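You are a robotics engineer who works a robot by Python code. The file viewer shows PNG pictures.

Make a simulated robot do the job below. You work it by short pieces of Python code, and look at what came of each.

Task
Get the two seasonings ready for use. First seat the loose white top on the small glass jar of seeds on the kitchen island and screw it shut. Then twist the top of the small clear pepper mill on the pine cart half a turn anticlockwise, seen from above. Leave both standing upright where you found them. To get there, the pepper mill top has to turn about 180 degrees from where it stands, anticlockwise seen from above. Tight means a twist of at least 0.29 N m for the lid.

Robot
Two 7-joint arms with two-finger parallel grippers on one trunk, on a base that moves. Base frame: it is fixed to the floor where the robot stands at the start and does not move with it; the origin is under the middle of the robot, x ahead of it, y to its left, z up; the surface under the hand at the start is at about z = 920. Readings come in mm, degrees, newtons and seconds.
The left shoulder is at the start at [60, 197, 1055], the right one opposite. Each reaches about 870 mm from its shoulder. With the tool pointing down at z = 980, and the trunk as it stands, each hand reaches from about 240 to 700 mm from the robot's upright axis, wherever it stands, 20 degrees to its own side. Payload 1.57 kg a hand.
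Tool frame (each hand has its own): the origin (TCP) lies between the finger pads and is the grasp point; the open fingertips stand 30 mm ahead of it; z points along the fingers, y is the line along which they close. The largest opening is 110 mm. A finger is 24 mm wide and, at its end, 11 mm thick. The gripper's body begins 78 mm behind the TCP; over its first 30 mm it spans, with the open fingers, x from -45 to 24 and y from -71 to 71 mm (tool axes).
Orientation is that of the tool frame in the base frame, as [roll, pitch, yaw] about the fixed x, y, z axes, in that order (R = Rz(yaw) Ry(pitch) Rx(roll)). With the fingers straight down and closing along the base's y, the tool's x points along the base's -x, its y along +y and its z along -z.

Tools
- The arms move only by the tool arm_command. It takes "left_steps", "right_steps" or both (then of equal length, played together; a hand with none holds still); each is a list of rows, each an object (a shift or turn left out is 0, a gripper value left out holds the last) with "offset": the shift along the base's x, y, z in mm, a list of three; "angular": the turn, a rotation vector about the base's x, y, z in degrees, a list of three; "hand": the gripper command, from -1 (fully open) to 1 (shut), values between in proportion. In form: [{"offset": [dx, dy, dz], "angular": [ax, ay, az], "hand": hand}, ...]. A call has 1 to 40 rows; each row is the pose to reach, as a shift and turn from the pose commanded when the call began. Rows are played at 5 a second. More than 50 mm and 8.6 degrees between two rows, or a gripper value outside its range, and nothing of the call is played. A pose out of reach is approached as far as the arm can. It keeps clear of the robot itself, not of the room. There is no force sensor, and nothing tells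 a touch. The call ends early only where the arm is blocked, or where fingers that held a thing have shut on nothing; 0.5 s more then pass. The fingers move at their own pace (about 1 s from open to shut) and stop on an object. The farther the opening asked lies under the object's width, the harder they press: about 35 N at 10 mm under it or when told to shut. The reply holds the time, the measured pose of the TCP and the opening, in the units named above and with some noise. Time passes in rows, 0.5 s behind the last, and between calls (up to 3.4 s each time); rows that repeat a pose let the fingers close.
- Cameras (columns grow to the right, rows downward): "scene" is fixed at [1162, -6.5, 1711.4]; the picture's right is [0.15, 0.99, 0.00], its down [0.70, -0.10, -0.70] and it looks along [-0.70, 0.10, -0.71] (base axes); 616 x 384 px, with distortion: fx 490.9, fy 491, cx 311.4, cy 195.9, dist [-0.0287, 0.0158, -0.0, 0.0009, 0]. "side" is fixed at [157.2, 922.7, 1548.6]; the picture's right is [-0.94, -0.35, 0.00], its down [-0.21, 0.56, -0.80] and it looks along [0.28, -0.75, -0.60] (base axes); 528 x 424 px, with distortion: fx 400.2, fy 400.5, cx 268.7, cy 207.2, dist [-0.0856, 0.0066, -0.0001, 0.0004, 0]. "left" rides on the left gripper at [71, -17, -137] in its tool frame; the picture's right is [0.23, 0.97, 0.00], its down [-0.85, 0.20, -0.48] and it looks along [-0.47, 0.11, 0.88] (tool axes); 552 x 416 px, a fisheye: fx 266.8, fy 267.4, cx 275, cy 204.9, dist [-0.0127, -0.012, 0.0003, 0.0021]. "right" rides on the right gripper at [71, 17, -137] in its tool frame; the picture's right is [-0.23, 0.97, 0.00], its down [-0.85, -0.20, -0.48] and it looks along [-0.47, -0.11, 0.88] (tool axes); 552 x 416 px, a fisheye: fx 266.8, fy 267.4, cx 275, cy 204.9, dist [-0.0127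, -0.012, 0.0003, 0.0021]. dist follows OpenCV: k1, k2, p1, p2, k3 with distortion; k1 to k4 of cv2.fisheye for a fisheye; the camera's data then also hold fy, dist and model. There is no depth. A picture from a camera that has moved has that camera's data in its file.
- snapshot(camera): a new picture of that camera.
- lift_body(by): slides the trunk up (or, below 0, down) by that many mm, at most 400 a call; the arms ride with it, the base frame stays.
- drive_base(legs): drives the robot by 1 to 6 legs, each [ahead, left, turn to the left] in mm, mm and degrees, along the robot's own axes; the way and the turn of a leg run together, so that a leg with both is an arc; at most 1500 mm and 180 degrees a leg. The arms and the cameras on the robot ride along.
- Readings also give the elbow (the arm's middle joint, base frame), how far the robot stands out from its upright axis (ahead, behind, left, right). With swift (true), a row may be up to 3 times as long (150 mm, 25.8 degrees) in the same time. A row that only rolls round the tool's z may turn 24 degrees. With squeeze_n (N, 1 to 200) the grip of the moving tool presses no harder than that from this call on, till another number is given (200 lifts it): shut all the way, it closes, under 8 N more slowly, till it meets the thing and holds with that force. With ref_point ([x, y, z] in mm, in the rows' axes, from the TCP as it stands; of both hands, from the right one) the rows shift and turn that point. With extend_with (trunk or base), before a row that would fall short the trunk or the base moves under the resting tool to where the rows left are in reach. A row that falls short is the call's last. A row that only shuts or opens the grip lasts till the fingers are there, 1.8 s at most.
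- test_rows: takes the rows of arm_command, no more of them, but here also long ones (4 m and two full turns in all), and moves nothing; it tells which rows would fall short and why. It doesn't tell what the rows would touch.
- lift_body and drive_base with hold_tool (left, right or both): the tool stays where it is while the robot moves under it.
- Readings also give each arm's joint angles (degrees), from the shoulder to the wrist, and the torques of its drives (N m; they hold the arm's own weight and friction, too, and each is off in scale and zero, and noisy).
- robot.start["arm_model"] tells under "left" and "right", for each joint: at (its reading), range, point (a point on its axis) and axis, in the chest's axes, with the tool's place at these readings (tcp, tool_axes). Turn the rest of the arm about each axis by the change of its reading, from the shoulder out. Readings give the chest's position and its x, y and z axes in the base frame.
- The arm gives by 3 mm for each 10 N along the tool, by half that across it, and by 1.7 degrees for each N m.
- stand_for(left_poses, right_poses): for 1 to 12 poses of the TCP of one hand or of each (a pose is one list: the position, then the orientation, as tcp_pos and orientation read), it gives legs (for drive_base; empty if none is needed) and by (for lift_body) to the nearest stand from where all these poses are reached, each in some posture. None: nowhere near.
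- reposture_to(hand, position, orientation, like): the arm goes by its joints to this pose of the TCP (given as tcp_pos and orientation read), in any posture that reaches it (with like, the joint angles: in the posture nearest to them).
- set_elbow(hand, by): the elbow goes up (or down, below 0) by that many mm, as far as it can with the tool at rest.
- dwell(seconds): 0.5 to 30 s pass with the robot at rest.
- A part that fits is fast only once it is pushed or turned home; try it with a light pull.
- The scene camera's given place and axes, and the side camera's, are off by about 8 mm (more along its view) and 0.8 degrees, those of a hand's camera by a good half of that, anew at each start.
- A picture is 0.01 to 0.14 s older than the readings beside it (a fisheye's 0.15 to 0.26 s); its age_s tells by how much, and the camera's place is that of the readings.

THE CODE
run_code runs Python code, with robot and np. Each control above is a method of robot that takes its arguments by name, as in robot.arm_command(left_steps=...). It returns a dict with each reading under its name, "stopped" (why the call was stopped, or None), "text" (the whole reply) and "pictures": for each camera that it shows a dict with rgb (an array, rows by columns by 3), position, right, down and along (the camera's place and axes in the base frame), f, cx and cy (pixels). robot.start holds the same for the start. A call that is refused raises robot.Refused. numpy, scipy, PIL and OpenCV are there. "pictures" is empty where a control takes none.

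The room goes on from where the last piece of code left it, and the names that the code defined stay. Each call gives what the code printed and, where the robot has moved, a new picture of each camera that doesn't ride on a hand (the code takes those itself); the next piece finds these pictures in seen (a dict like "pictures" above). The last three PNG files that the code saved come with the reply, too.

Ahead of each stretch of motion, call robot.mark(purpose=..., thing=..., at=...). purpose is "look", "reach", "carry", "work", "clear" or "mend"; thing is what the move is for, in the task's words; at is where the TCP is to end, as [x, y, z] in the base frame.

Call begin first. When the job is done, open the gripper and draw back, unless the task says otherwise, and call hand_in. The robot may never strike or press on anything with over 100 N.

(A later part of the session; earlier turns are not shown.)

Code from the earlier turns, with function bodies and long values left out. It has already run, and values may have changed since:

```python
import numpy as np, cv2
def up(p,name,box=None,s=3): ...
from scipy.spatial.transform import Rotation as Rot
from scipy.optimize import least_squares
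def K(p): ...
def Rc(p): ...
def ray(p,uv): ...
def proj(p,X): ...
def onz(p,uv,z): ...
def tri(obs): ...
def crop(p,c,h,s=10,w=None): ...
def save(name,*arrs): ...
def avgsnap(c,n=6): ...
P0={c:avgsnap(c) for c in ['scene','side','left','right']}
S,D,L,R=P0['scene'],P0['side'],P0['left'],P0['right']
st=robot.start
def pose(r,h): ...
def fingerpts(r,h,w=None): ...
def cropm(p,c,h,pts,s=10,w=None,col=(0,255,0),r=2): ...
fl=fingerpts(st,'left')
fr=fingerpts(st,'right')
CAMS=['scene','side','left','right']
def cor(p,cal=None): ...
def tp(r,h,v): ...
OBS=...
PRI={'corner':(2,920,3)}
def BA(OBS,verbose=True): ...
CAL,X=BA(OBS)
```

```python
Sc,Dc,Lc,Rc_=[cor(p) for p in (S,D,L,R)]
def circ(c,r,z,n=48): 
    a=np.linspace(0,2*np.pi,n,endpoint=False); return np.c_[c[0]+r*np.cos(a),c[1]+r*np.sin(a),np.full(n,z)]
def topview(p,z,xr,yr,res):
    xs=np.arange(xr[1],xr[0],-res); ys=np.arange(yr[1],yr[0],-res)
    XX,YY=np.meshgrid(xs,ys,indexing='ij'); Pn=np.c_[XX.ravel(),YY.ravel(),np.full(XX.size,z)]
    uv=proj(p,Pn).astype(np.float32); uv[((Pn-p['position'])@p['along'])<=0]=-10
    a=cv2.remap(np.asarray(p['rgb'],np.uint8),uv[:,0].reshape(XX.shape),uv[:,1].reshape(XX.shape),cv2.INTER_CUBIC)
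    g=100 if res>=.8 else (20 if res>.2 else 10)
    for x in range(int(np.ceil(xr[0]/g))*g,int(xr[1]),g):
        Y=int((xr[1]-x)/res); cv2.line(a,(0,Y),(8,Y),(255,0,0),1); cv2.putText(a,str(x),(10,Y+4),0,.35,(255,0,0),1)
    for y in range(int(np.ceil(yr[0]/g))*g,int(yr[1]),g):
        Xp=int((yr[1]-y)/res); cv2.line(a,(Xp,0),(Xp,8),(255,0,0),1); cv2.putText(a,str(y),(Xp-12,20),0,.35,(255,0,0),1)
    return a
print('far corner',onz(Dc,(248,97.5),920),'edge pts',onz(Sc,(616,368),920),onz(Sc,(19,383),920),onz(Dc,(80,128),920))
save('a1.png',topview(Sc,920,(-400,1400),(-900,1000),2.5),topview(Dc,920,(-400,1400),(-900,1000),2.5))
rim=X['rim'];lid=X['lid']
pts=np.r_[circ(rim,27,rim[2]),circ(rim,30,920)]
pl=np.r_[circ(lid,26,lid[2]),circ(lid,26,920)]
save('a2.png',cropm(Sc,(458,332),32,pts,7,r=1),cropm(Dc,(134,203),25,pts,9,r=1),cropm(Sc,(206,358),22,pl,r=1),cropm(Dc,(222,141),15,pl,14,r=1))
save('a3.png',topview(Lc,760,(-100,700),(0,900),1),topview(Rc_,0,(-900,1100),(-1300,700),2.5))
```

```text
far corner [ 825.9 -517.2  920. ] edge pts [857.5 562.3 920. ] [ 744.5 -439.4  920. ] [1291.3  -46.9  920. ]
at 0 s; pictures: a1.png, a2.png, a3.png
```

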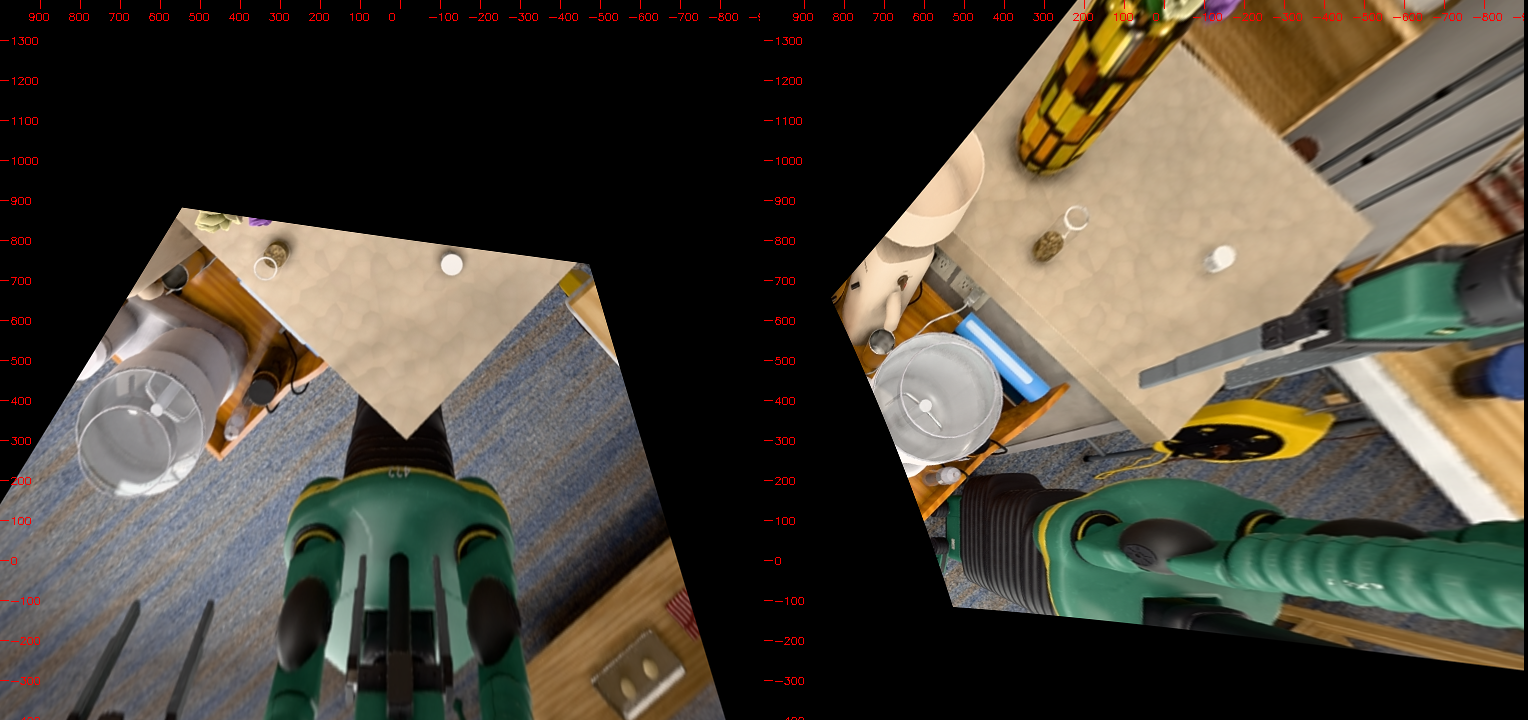

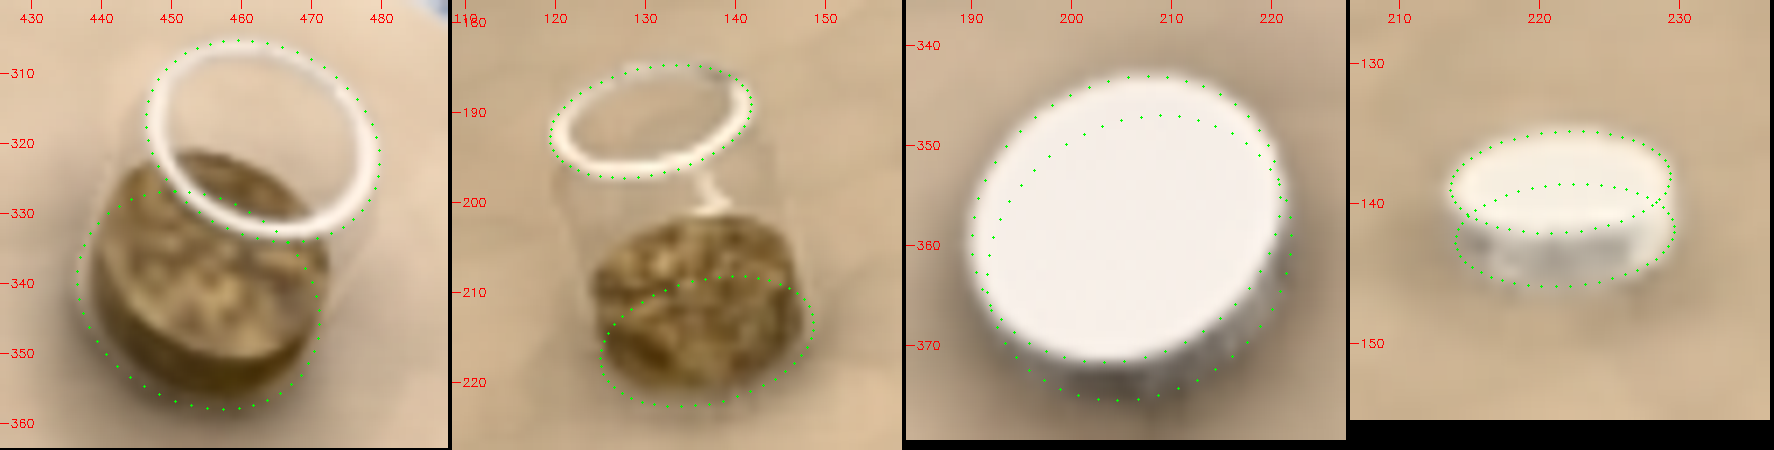

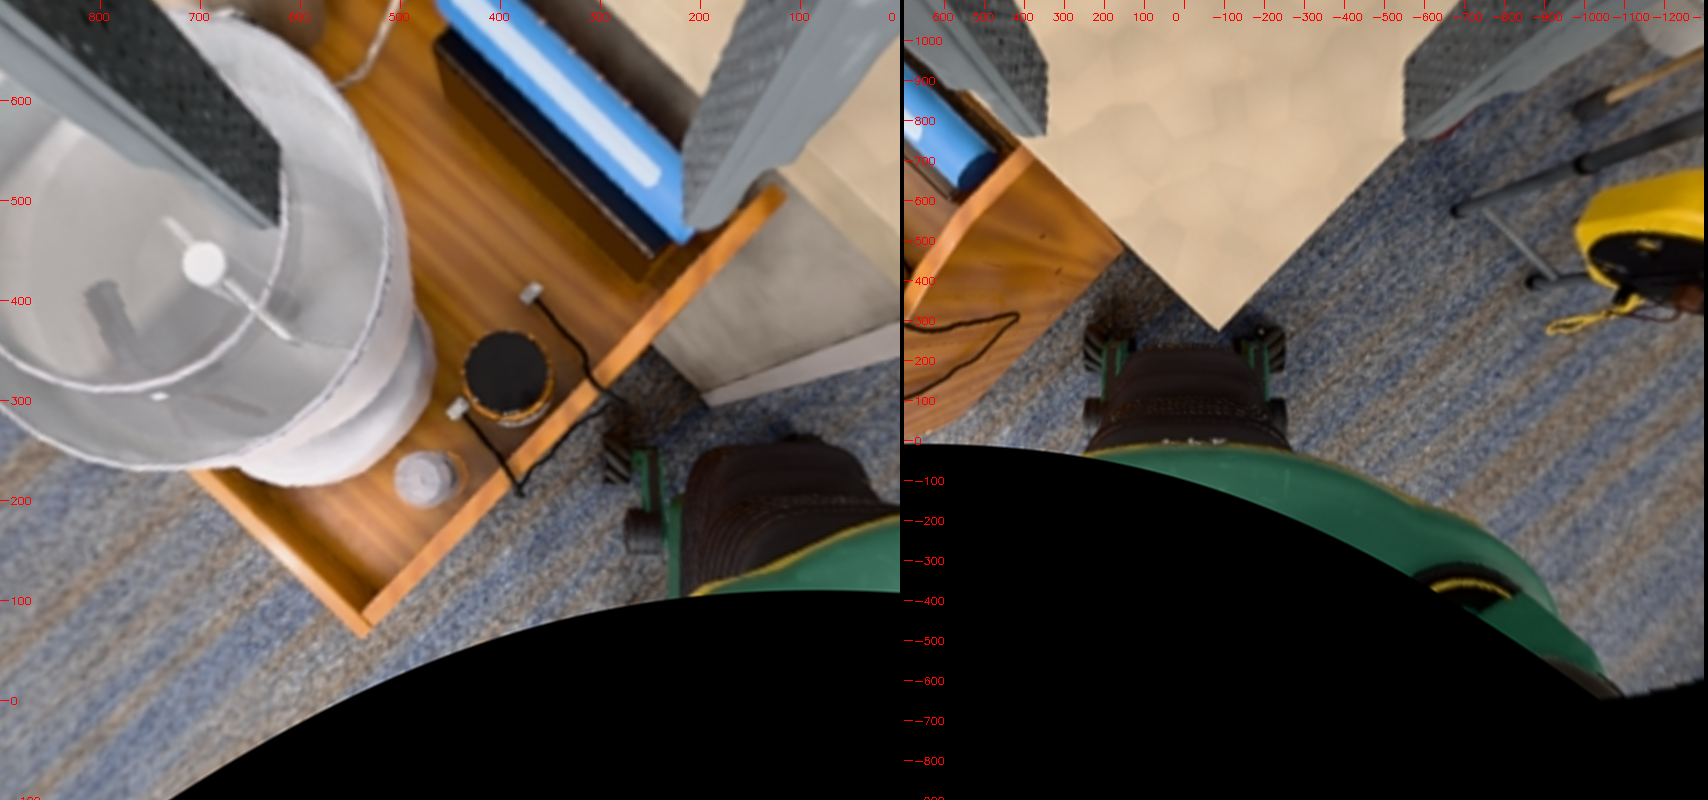

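```python
kn=X['knob']
pm=np.r_[circ(kn,23,715,24),circ(kn,23,790,24),circ(kn,18,832,24)]
save('a1.png',cropm(Sc,(432,185),30,pm,9,w=22,r=1),cropm(Dc,(322,378),30,pm,9,w=22,r=1),cropm(Lc,(330,72),25,pm,9,r=1),cropm(Rc_,(445,25),25,pm,9,w=28,r=1))
save('a2.png',crop(Sc,(526,180),80,5),crop(Dc,(215,345),80,5,w=100))
save('a3.png',crop(Lc,(385,170),95,5,w=90),crop(Rc_,(490,90),80,5,w=60))
```

```text
at 0 s; pictures: a1.png, a2.png, a3.png
```

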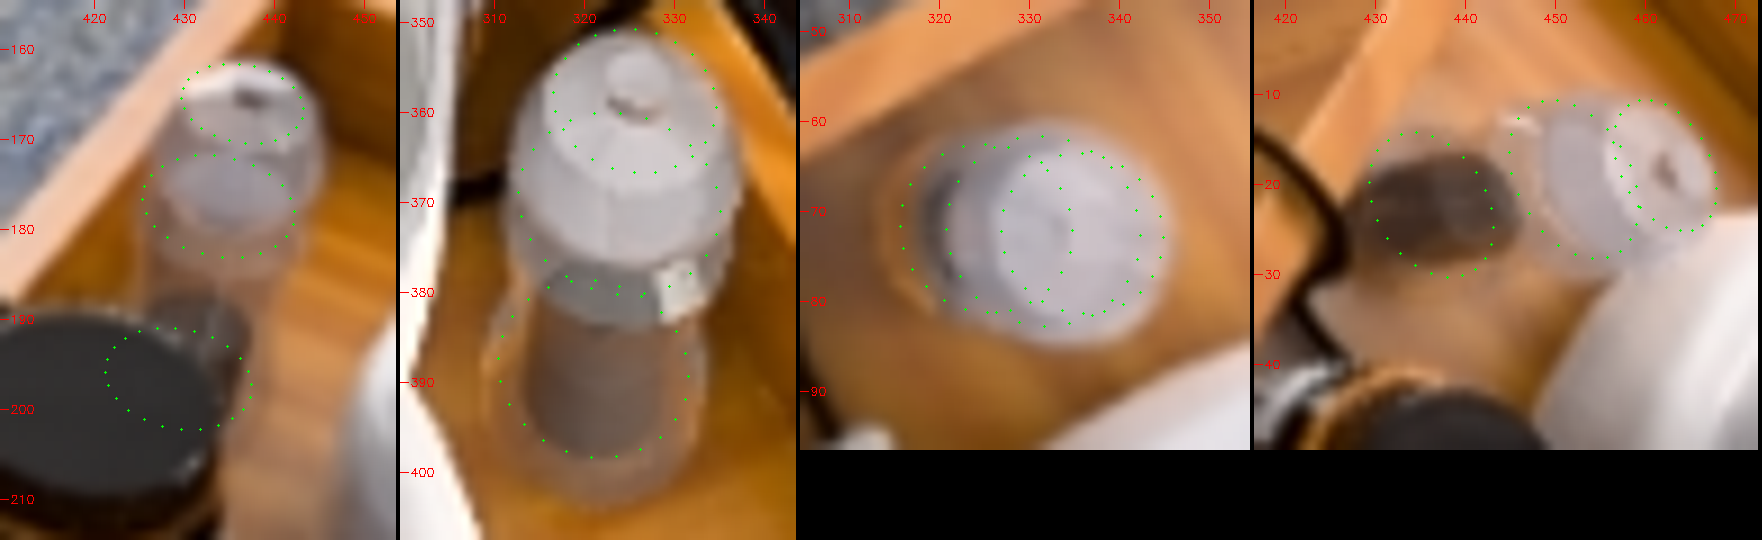

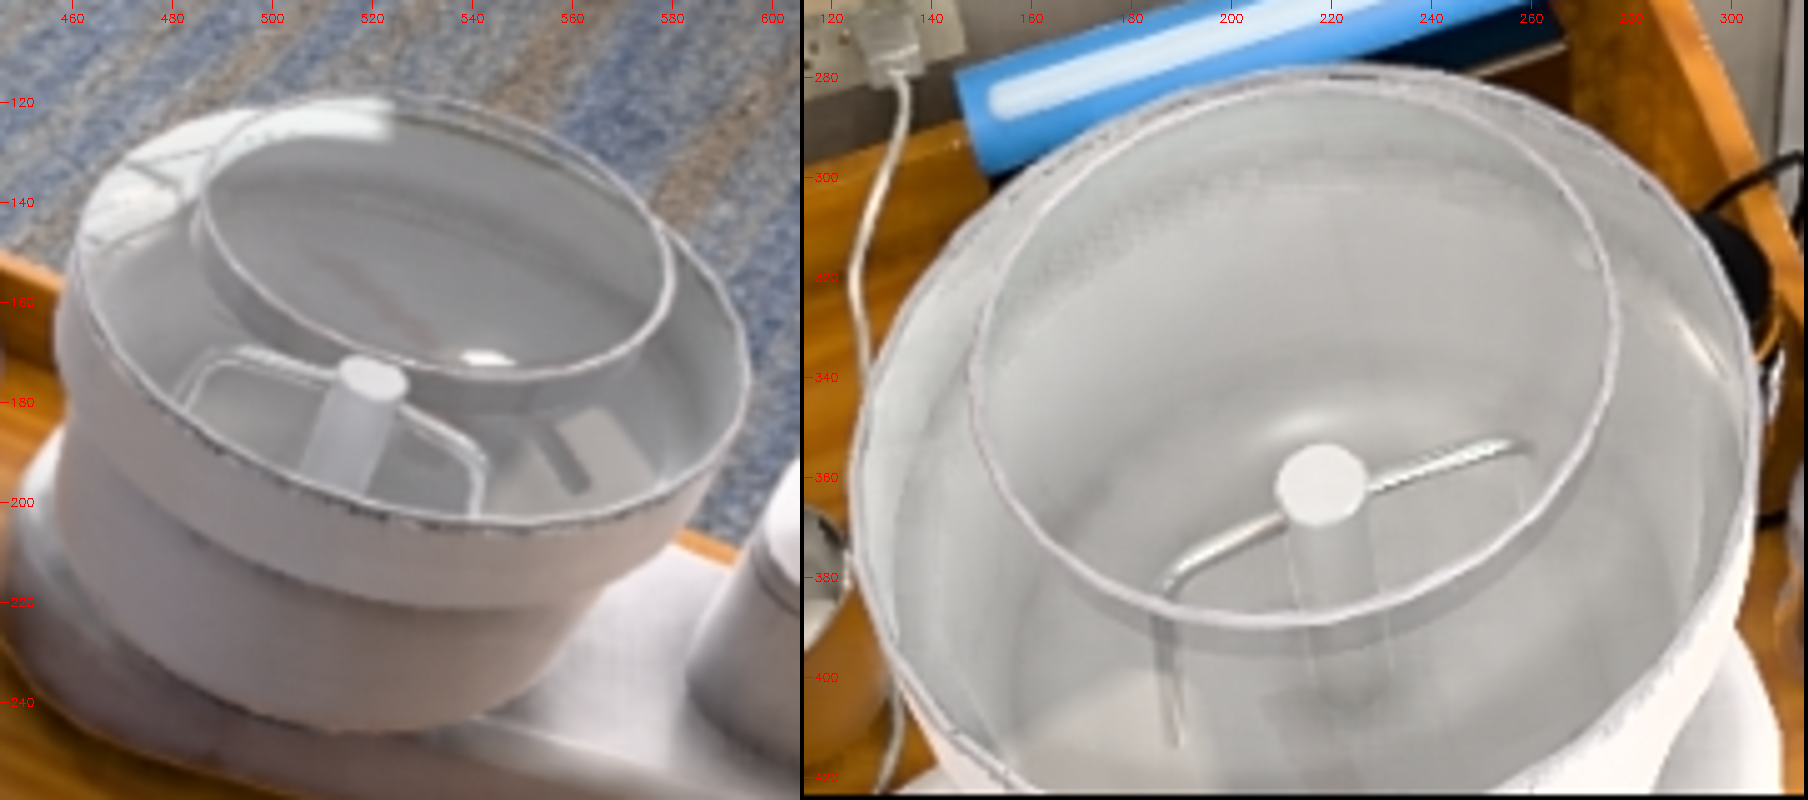

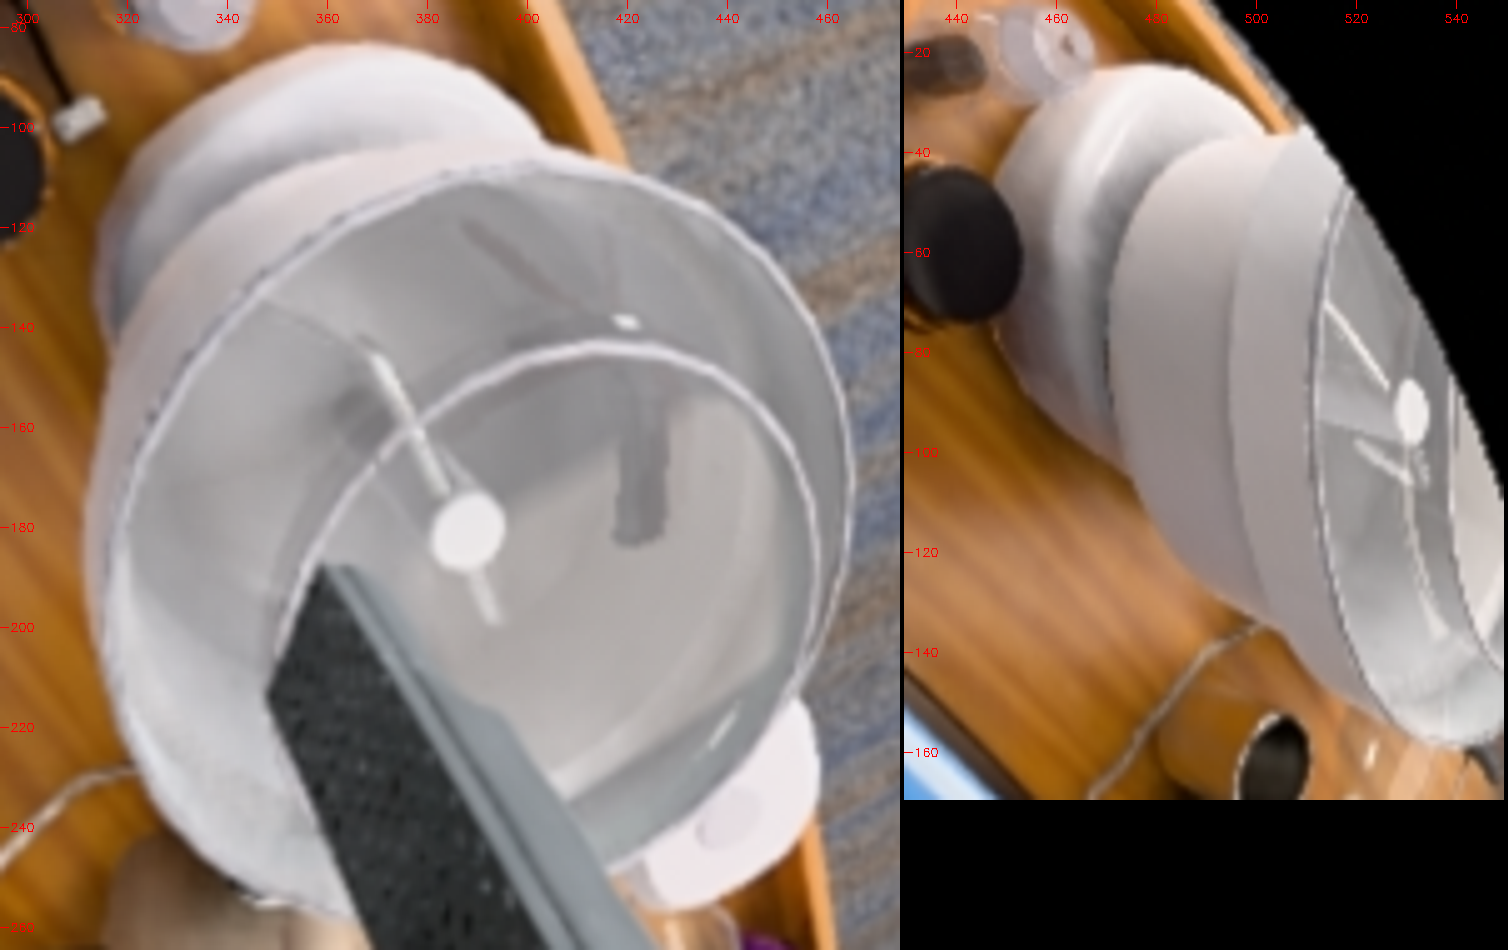

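```python
OBS+=[(S,'hub',(520.5,175.3),.5),(D,'hub',(218,361.7),.5),(L,'hub',(388.2,180.8),.5),(R,'hub',(531,92),.5)]
CAL,X=BA(OBS)
Sc,Dc,Lc,Rc_=[cor(p) for p in (S,D,L,R)]
def fitcirc(sets,x0,zfix=None):
    def f(x):
        z=zfix if zfix is not None else x[2]
        return np.array([np.linalg.norm(onz(p,uv,z)[:2]-x[:2])-x[3] for p,uvs in sets for uv in uvs])
    s=least_squares(f,np.array(x0,float)); return s.x,np.abs(s.fun).max()
print('bowl rim',fitcirc([(Sc,[(461,150),(480,180),(520,203),(560,203),(596,175)]),(Dc,[(124,365),(160,298),(220,277.5),(280,298),(305,350)]),(Lc,[(320,175),(350,127),(410,106),(450,127),(466,170)])],[370,600,980,135]))
print('bowl top',fitcirc([(Sc,[(485.5,140),(520,171),(548,175),(580,155),(520,117.5)]),(Dc,[(148,345),(205,390),(277,330),(225,281)]),(Lc,[(415,143),(458,190),(370,165)])],[370,600,1020,100]))
print('plug',tri([(Sc,(417,256.5)),(Lc,(267,139.5)),(Rc_,(417,95.5))]))
for z in (690,700,710): print(z,onz(Dc,(321,403.8),z),onz(Lc,(313,71),z))
U=np.array([.694,.720,0]);V=np.array([-.720,.694,0]);C0=X['corner']
def uv_(P): return np.array([(P-C0)@U,(P-C0)@V,P[2]])
for n in X: print(n,uv_(X[n]))
save('a1.png',crop(Lc,(285,80),70,6,w=125))
save('a2.png',crop(Dc,(320,330),95,5,w=80),crop(Rc_,(390,75),80,5,w=90))
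```

```text
scene [10.5, -3.72, 0.39, -0.16, 0.77, 0.19]
side [-1.94, 2.14, 2.07, 0.15, 0.9, 0.18]
left [0.13, -1.46, 1.83, 0.33, 0.41, -0.41]
right [0.04, 4.49, 4.53, -0.41, -0.21, -0.14]
blk [321.4 391.4 815.9] [2.1 1.9 3.4]
cartc [ 87.1 540.8 758.9] [3.7 2.8 5.7]
corner [300.6 -14.9 919.5] [1.4 1.1 1.8]
hub [384.5 601.9 927.1] [1.5 1.6 1.9]
knob [222.2 467.8 839.7] [2.  1.9 2.9]
lid [ 746.5 -126.2  934.4] [2.  1.6 2.6]
rim [771.4 305.1 996.3] [1.9 2.  2.1]
bowl rim (array([384. , 602.5, 979.3, 147.3]), np.float64(5.680648614007083))
bowl top (array([ 384.1,  601.2, 1020.2,  101. ]), np.float64(1.0659346354025558))
plug (array([421.7, 372.1, 707.5]), [0.7, 0.5, 0.3])
690 [214.4 489.4 690. ] [227.7 443.  690. ]
700 [213.7 494.5 700. ] [228.1 441.6 700. ]
710 [213.1 499.6 710. ] [228.4 440.3 710. ]
blk [307.  267.  815.9]
cartc [251.9 539.4 758.9]
corner [  0.    0.  919.5]
hub [502.3 367.6 927.1]
knob [293.1 391.4 839.7]
lid [ 229.3 -398.3  934.4]
rim [ 557.1 -116.9  996.3]
at 0 s; pictures: a1.png, a2.png
```

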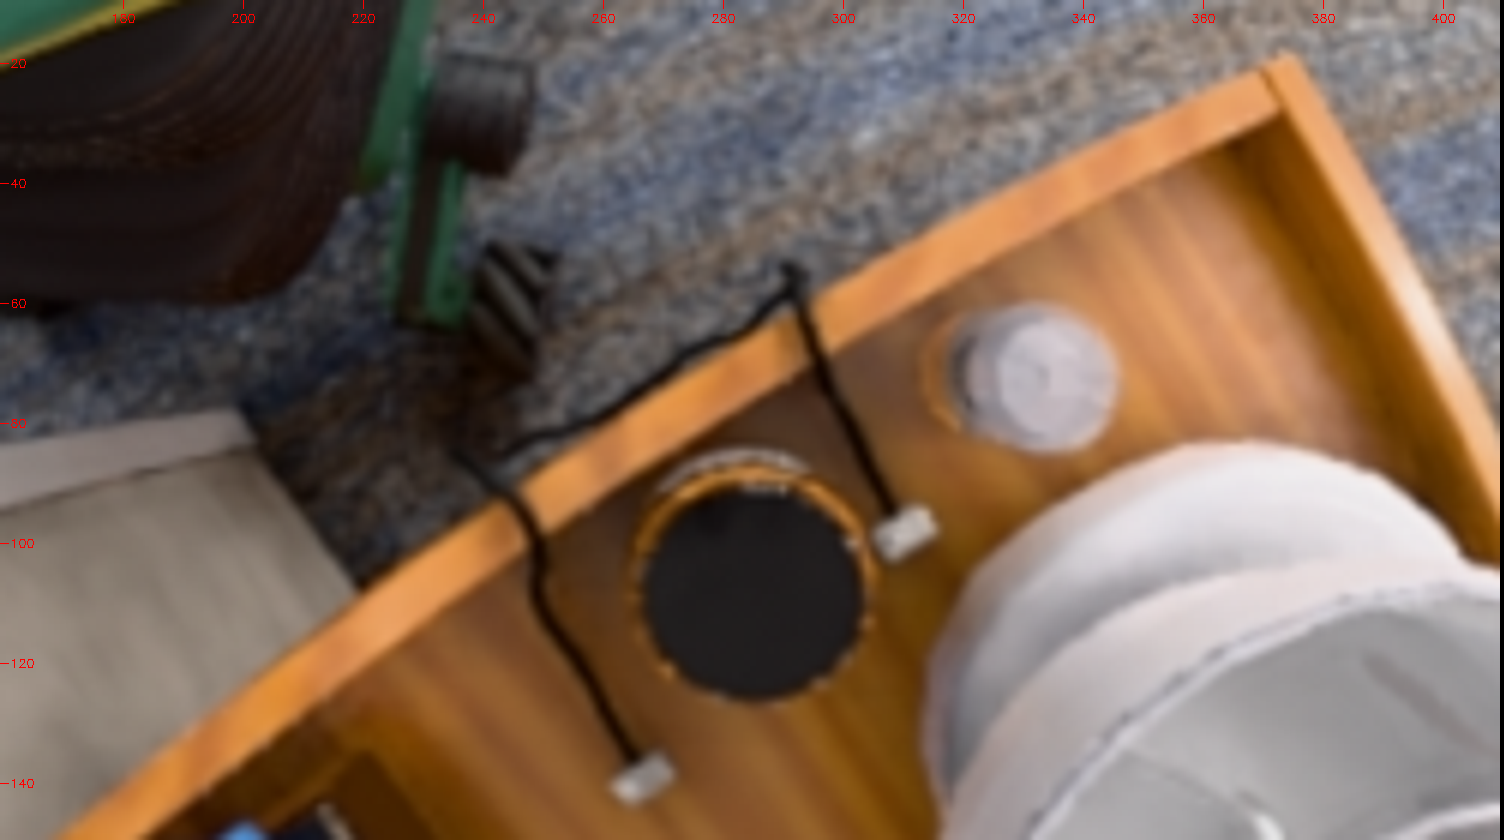

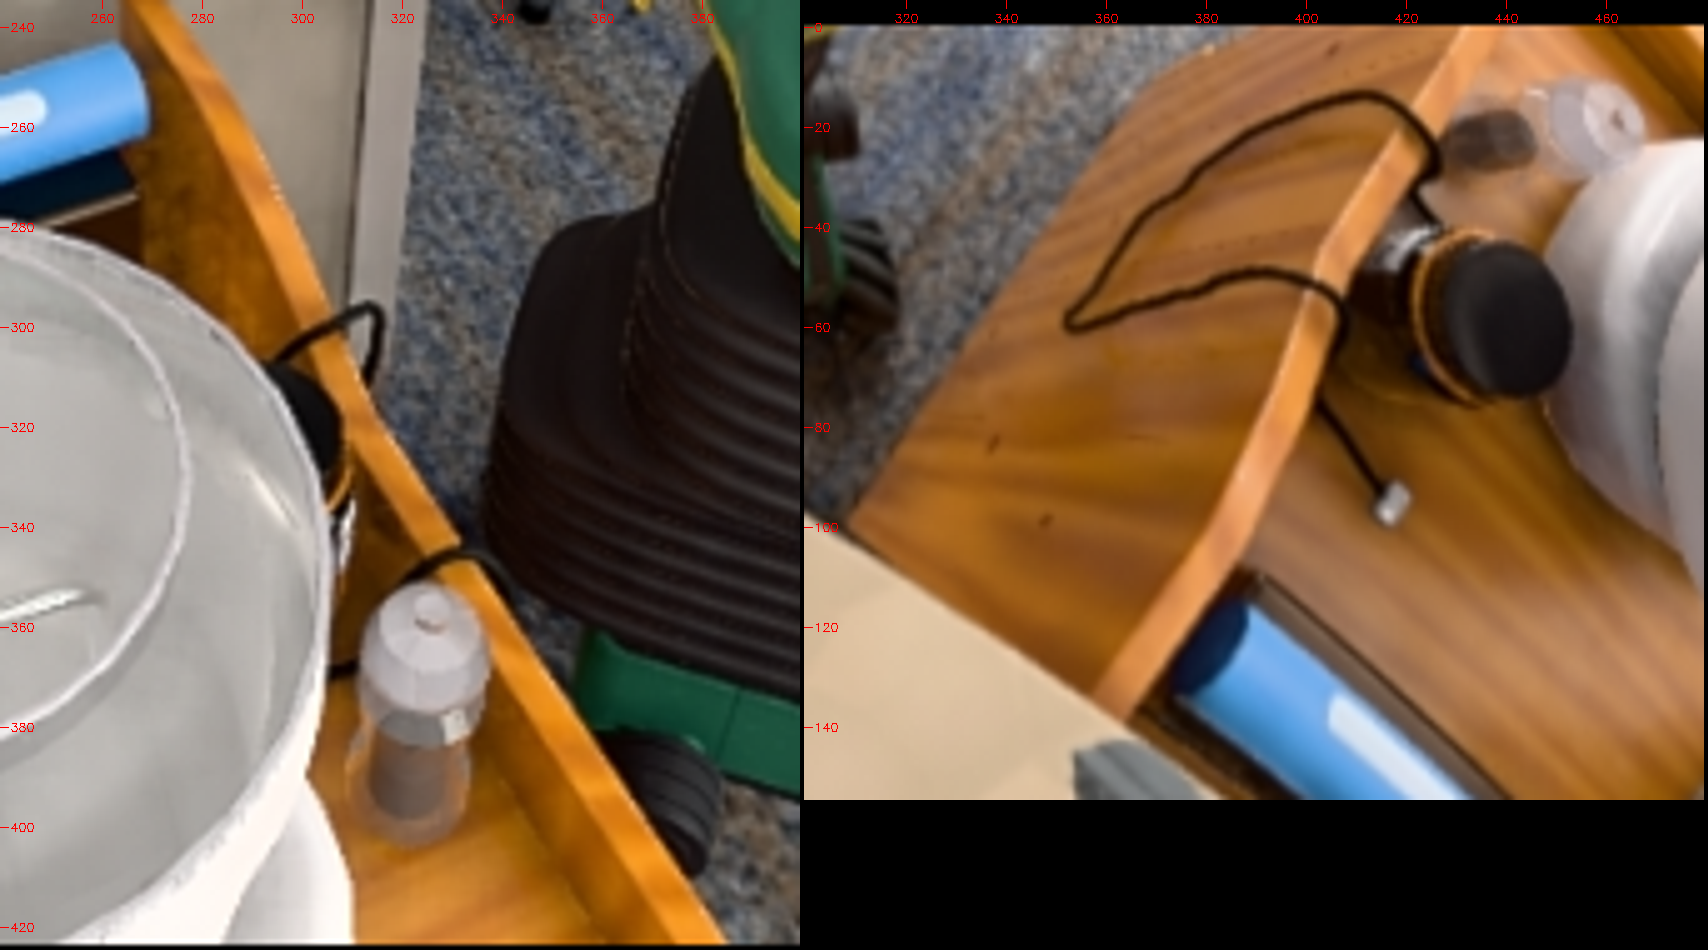

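```python
for nm,p,uv,z in [('leg',Lc,(198.5,78),0),('leg2',Lc,(202,83),0),('cart foot',Rc_,(309,99),0),('cart foot2',Rc_,(370,11),0),('FL wheel',Lc,(247,72),60),('FL wheel',Rc_,(317,57),60),('FR wheel',Rc_,(220,77),60),('FR wheel',Rc_,(232,80),60),('desk foot',Rc_,(126,137),0),('desk foot',Rc_,(164,156),0),('shelf',Sc,(150,65),150),('shelf',Sc,(0,140),150)]:
    P=onz(p,uv,z); print(nm,P,uv_(P))
for z in (900,920,940):
    print(z,[onz(Sc,uv,z)[:2].round() for uv in [(154,140),(175,156),(215,158),(260,161),(310,149),(350,135),(362,118)]])
    print(z,[onz(Dc,uv,z)[:2].round() for uv in [(383,185),(376,215),(386,255),(395,280),(430,299),(480,300)]])
print(robot.stand_for(right_poses=[[746.5,-126,952,180,0,180]])['text'])
r=robot.test_rows(right_steps=[{'offset':[365,-128,-260]}]); print(r)
save('a1.png',cropm(Dc,(303,95),100,[tp(st,'left',v) for v in [[-45,71,-78],[24,71,-78],[-45,0,-78],[-45,0,-108],[-45,0,-140],[-45,0,-170],[-45,0,-200],[-45,0,-243],[45,0,-170],[45,0,-200],[45,0,-243],[71,-17,-137],[0,0,-243]]],5,w=80),cropm(Sc,(252,50),60,[tp(st,'right',v) for v in [[-45,0,-78],[-45,0,-108],[0,71,-78],[0,-71,-78],[0,40,-170],[0,-40,-170]]],7))
```

```text
leg [352.1 -21.1   0. ] [ 31.2 -41.4   0. ]
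leg2 [375.7   1.9   0. ] [ 64.2 -42.4   0. ]
cart foot [476.  157.6   0. ] [246.   -6.6   0. ]
cart foot2 [ 55.3 571.4   0. ] [251.9 583.5   0. ]
FL wheel [282.  224.4  60. ] [159.4 179.4  60. ]
FL wheel [273.2 231.5  60. ] [158.4 190.7  60. ]
FR wheel [ 262.3 -233.7   60. ] [-184.1 -124.3   60. ]
FR wheel [ 293.2 -182.    60. ] [-125.4 -110.6   60. ]
desk foot [ 395.6 -873.7    0. ] [-552.4 -664.4    0. ]
desk foot [ 576.1 -676.8    0. ] [-285.4 -657.7    0. ]
shelf [-1667.7  -631.3   150. ] [-1809.8   989.4   150. ]
shelf [-1022.9 -1336.2   150. ] [-1869.8    35.9   150. ]
900 [array([  87., -278.]), array([ 162., -218.]), array([ 185., -116.]), array([213.,  -3.]), array([184., 128.]), array([142., 242.]), array([ 72., 290.])]
900 [array([208., -92.]), array([203.,  58.]), array([156., 201.]), array([126., 273.]), array([ 49., 302.]), array([-51., 268.])]
920 [array([ 113., -271.]), array([ 186., -213.]), array([ 209., -113.]), array([236.,  -3.]), array([208., 125.]), array([167., 236.]), array([ 99., 283.])]
920 [array([206., -61.]), array([202.,  84.]), array([156., 223.]), array([127., 293.]), array([ 53., 321.]), array([-45., 288.])]
940 [array([ 140., -264.]), array([ 211., -207.]), array([ 233., -110.]), array([260.,  -3.]), array([232., 122.]), array([192., 230.]), array([125., 276.])]
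940 [array([205., -29.]), array([201., 111.]), array([156., 246.]), array([128., 313.]), array([ 56., 340.]), array([-38., 309.])]
legs: [[150.0, -75.0, 0.0], [0.0, 0.0, 15.0]]
by: 100.0
{'stopped': None, 'text': 'right hand would fall short: row 1 (row 1: the arm is stretched; short by 141.0 mm and 0.0 degrees; no clear posture reaches the last pose from here; it does with the base 200.0 mm ahead and 0.0 to the left; it does with the tool turned by [0.0, -30.0, 0.0] degrees about the base axes; with extend_with the robot looks for a place from which the rows are in reach)', 'right hand would fall short': 'row 1 (row 1: the arm is stretched; short by 141.0 mm and 0.0 degrees; no clear posture reaches the last pose from here; it does with the base 200.0 mm ahead and 0.0 to the left; it does with the tool turned by [0.0, -30.0, 0.0] degrees about the base axes; with extend_with the robot looks for a place from which the rows are in reach)', 'pictures': {}}
at 0 s; pictures: scene, side, a1.png
```

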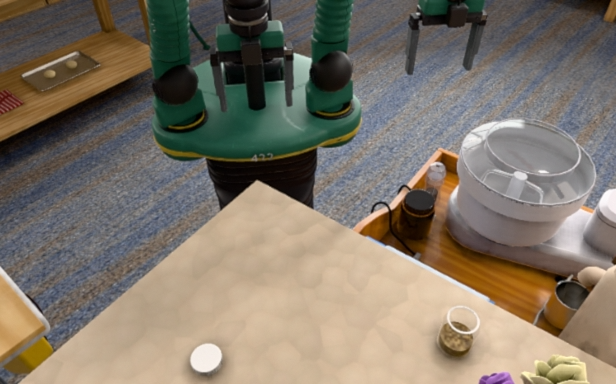

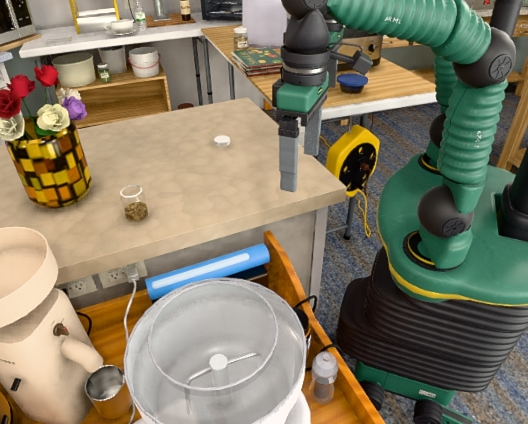

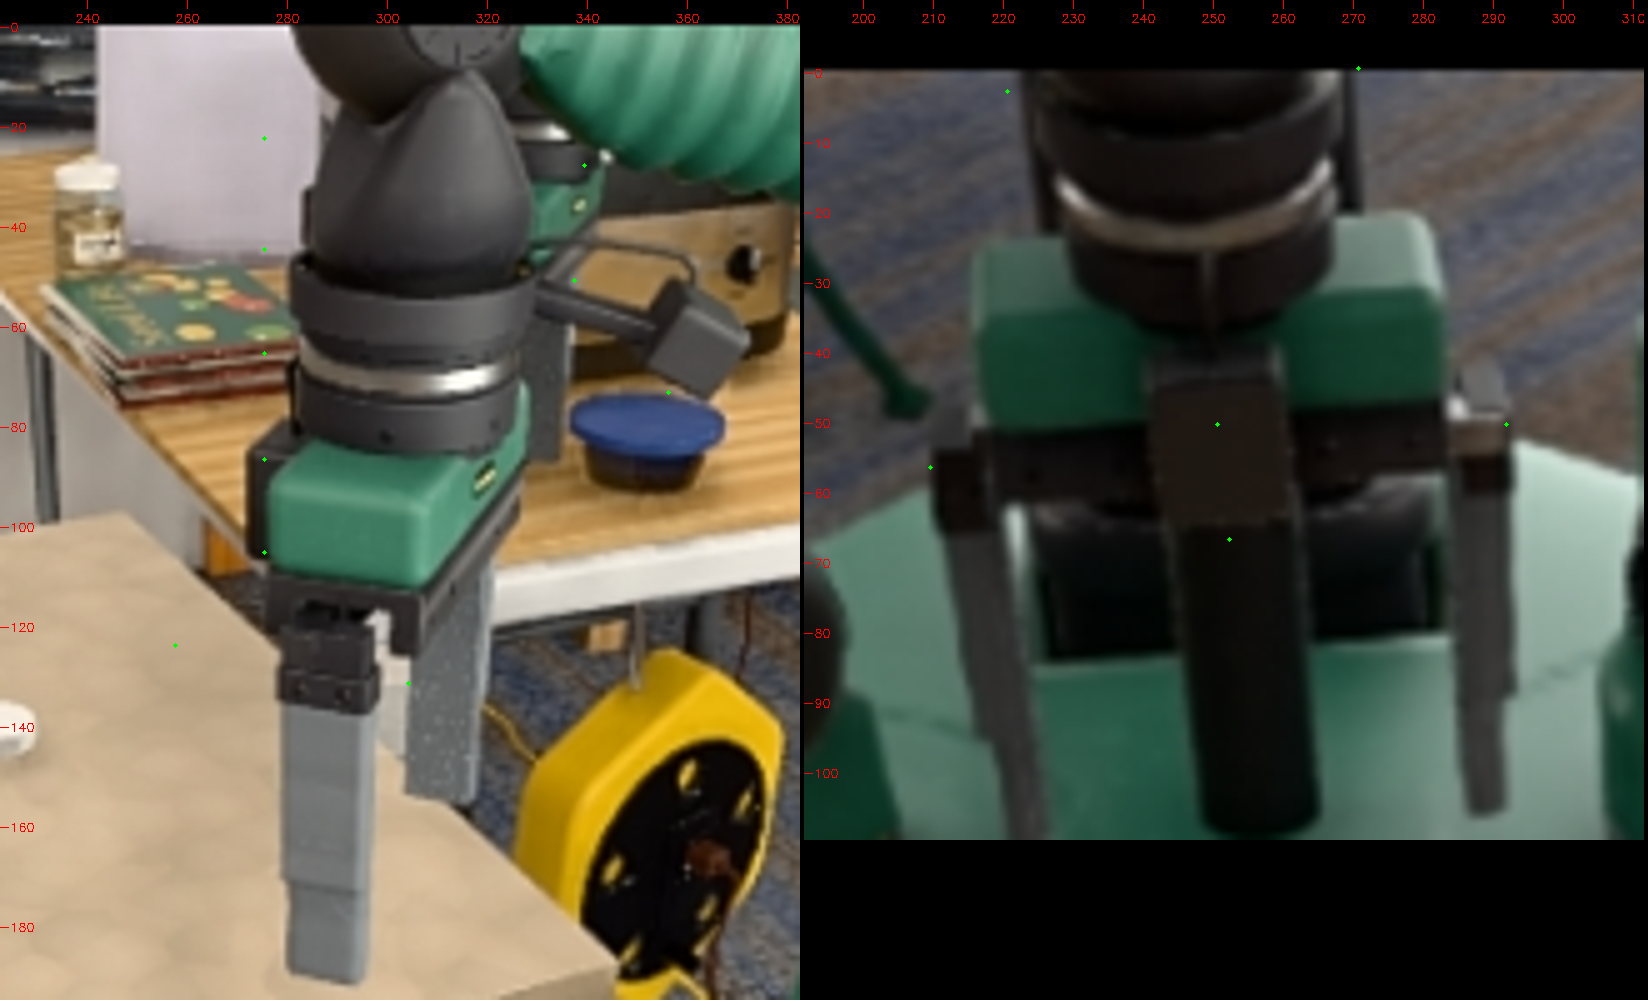

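```python
from scipy.interpolate import PchipInterpolator
def Rz(a): return Rot.from_euler('z',a,degrees=True).as_matrix()
def Ry(a): return Rot.from_euler('y',a,degrees=True).as_matrix()
RD=np.diag([-1.,1,-1])
def Rtool(head,tilt=0,tdir=0):
    # head: heading of the tool's -x when down; tilt: lean of the fingers toward heading tdir
    return Rz(tdir)@Ry(-tilt)@Rz(-tdir)@Rz(head)@RD
def hv(w): return float(np.clip(1-2*w/110,-1,1))
def dense(W,n=600):
    W=np.array(W,float) # x,y,z,head,tilt,tdir,width
    d=np.maximum(np.linalg.norm(np.diff(W[:,:3],axis=0),axis=1)/40,np.abs(np.diff(W[:,3:5],axis=0)).max(1)/7)+1e-3
    s=np.r_[0,np.cumsum(d)]; return PchipInterpolator(s,W)(np.linspace(0,s[-1],n))
def cost(Q,v,w):
    Rs=Rot.from_matrix([Rtool(*q[3:6]) for q in Q])
    da=np.degrees((Rs[1:]*Rs[:-1].inv()).magnitude()); dp=np.linalg.norm(np.diff(Q[:,:3],axis=0),axis=1)
    return np.r_[0,np.cumsum(np.maximum(dp/v,da/w)+1e-9)]
def nrows(W,v=42,w=8): return int(np.ceil(cost(dense(W),v,w)[-1]+2))
def sample(W,n=None,v=42,w=8):
    Q=dense(W); c=cost(Q,v,w); n=n or int(np.ceil(c[-1]+2))
    sp=np.ones(n); 
    if n>=4: sp[0]=.4;sp[1]=.8;sp[-2]=.7;sp[-1]=.3
    t=np.cumsum(sp)/sp.sum()*c[-1]
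    return np.array([np.interp(t,c,Q[:,k]) for k in range(7)]).T
def torows(Q,p0,R0,grip=True,T=None):
    rows=[]
    for q in Q:
        p=q[:3];Rm=Rtool(*q[3:6])
        if T: p,Rm=T(p,Rm)
        d={'offset':(p-p0).round(2).tolist(),'angular':Rot.from_matrix(Rm@R0.T).as_rotvec(degrees=True).round(3).tolist()}
        if grip: d['hand']=hv(q[6])
        rows.append(d)
    return rows
B=np.array([50,-70,0.]);TH=20
T=lambda p,Rm:(Rz(-TH)@(p-B),Rz(-TH)@Rm)
pl0,Rl0=pose(st,'left');pr0,Rr0=pose(st,'right')
l0=Rz(TH)@pl0+B; r0=Rz(TH)@pr0+B; print(l0,r0)
jar=np.array([771.4,305.1,952]); lid=X['lid']
def sideW(c,psi,back=0,up=0,w=90,tilt=72,ahead=12):
    zd=Rtool(psi+180,tilt,psi)[:,2]; h=np.array([np.cos(np.radians(psi)),np.sin(np.radians(psi)),0])
    return [*(np.array(c)-ahead*zd-back*h+[0,0,up]),psi+180,tilt,psi,w]
spot=np.array([625,125,952.])
WL=[[*l0,20,0,-15,110],[480,360,1130,115,30,-15,100],sideW(jar,-15,75,30,95)]
WR=[[*r0,20,0,0,110],[lid[0],lid[1],1010,168,0,0,80]]
print(nrows(WL),nrows(WR))
QL=np.r_[sample(WL),[sideW(jar,-15),sideW(jar,-15,0,25),sideW(spot,-42,0,25),sideW(spot,-42)]]
QR=np.r_[sample(WR),[[lid[0],lid[1],952,168,0,0,80],[lid[0],lid[1],1000,168,0,0,80],[625,125,1050,195,0,0,80],[625,125,1015,195,0,0,80]]+[[625,125,1015,195-a,0,0,80] for a in (80,160,240,320)]]
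print(robot.test_rows(left_steps=torows(QL,pl0,Rl0,T=T))['text'])
print(robot.test_rows(right_steps=torows(QR,pr0,Rr0,T=T))['text'])
```

```text
[ 225.1  390.6 1223.2] [ 407.5   62.6 1212.4]
23 21
every row is in reach
every row is in reach
at 0 s; pictures: scene, side
```

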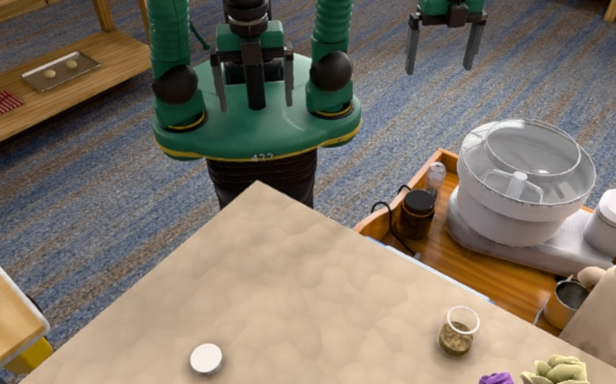

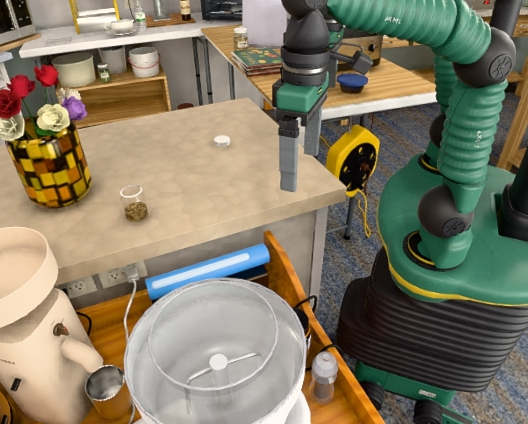

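```python
robot.mark(purpose='reach',thing='loose white top and small glass jar of seeds',at=[746.5,-126,952])
r=robot.drive_base(legs=[[37,-79,20]]); print(r['text'])
r1=r
P1={c:dict(avgsnap(c),cam=c) for c in CAMS}
up(P1['left'],'l.png',s=2);up(P1['right'],'r.png',s=2)
```

```text
t: 2.9
left_tcp_pos: [224.9, 388.3, 1222.0]
left_orientation: [-179.9, -0.1, -159.9]
left_gripper_width: 109.9
left_joint angles: [21.4, -3.3, -11.5, 81.0, -0.6, 102.3, -32.9]
left_joint torques: [0.16, -6.47, -0.17, -5.63, -0.06, -0.02, -0.05]
left_elbow: [47.3, 151.2, 1364.0]
right_tcp_pos: [408.9, 61.7, 1213.2]
right_orientation: [-180.0, -0.1, -159.9]
right_gripper_width: 110.3
right_joint angles: [-20.7, 8.7, 13.2, 69.3, -2.1, 102.3, 33.4]
right_joint torques: [-0.66, -9.41, 0.61, -6.04, 0.21, -0.14, 0.06]
right_elbow: [231.3, -175.4, 1358.5]
trunk travel left (down, up): [-550.0, 440.0]
robot x, y, heading: [52.0, -72.6, 19.8]
stands out: [433.0, 322.0, 443.0, 295.0]
chest position: [51.5, -70.6, 1054.7]
chest axes: [[0.9392, 0.3434, -0.0014], [-0.3434, 0.9392, -0.0009], [0.001, 0.0013, 1.0]]
at 3 s; pictures: scene, side, l.png, r.png
```

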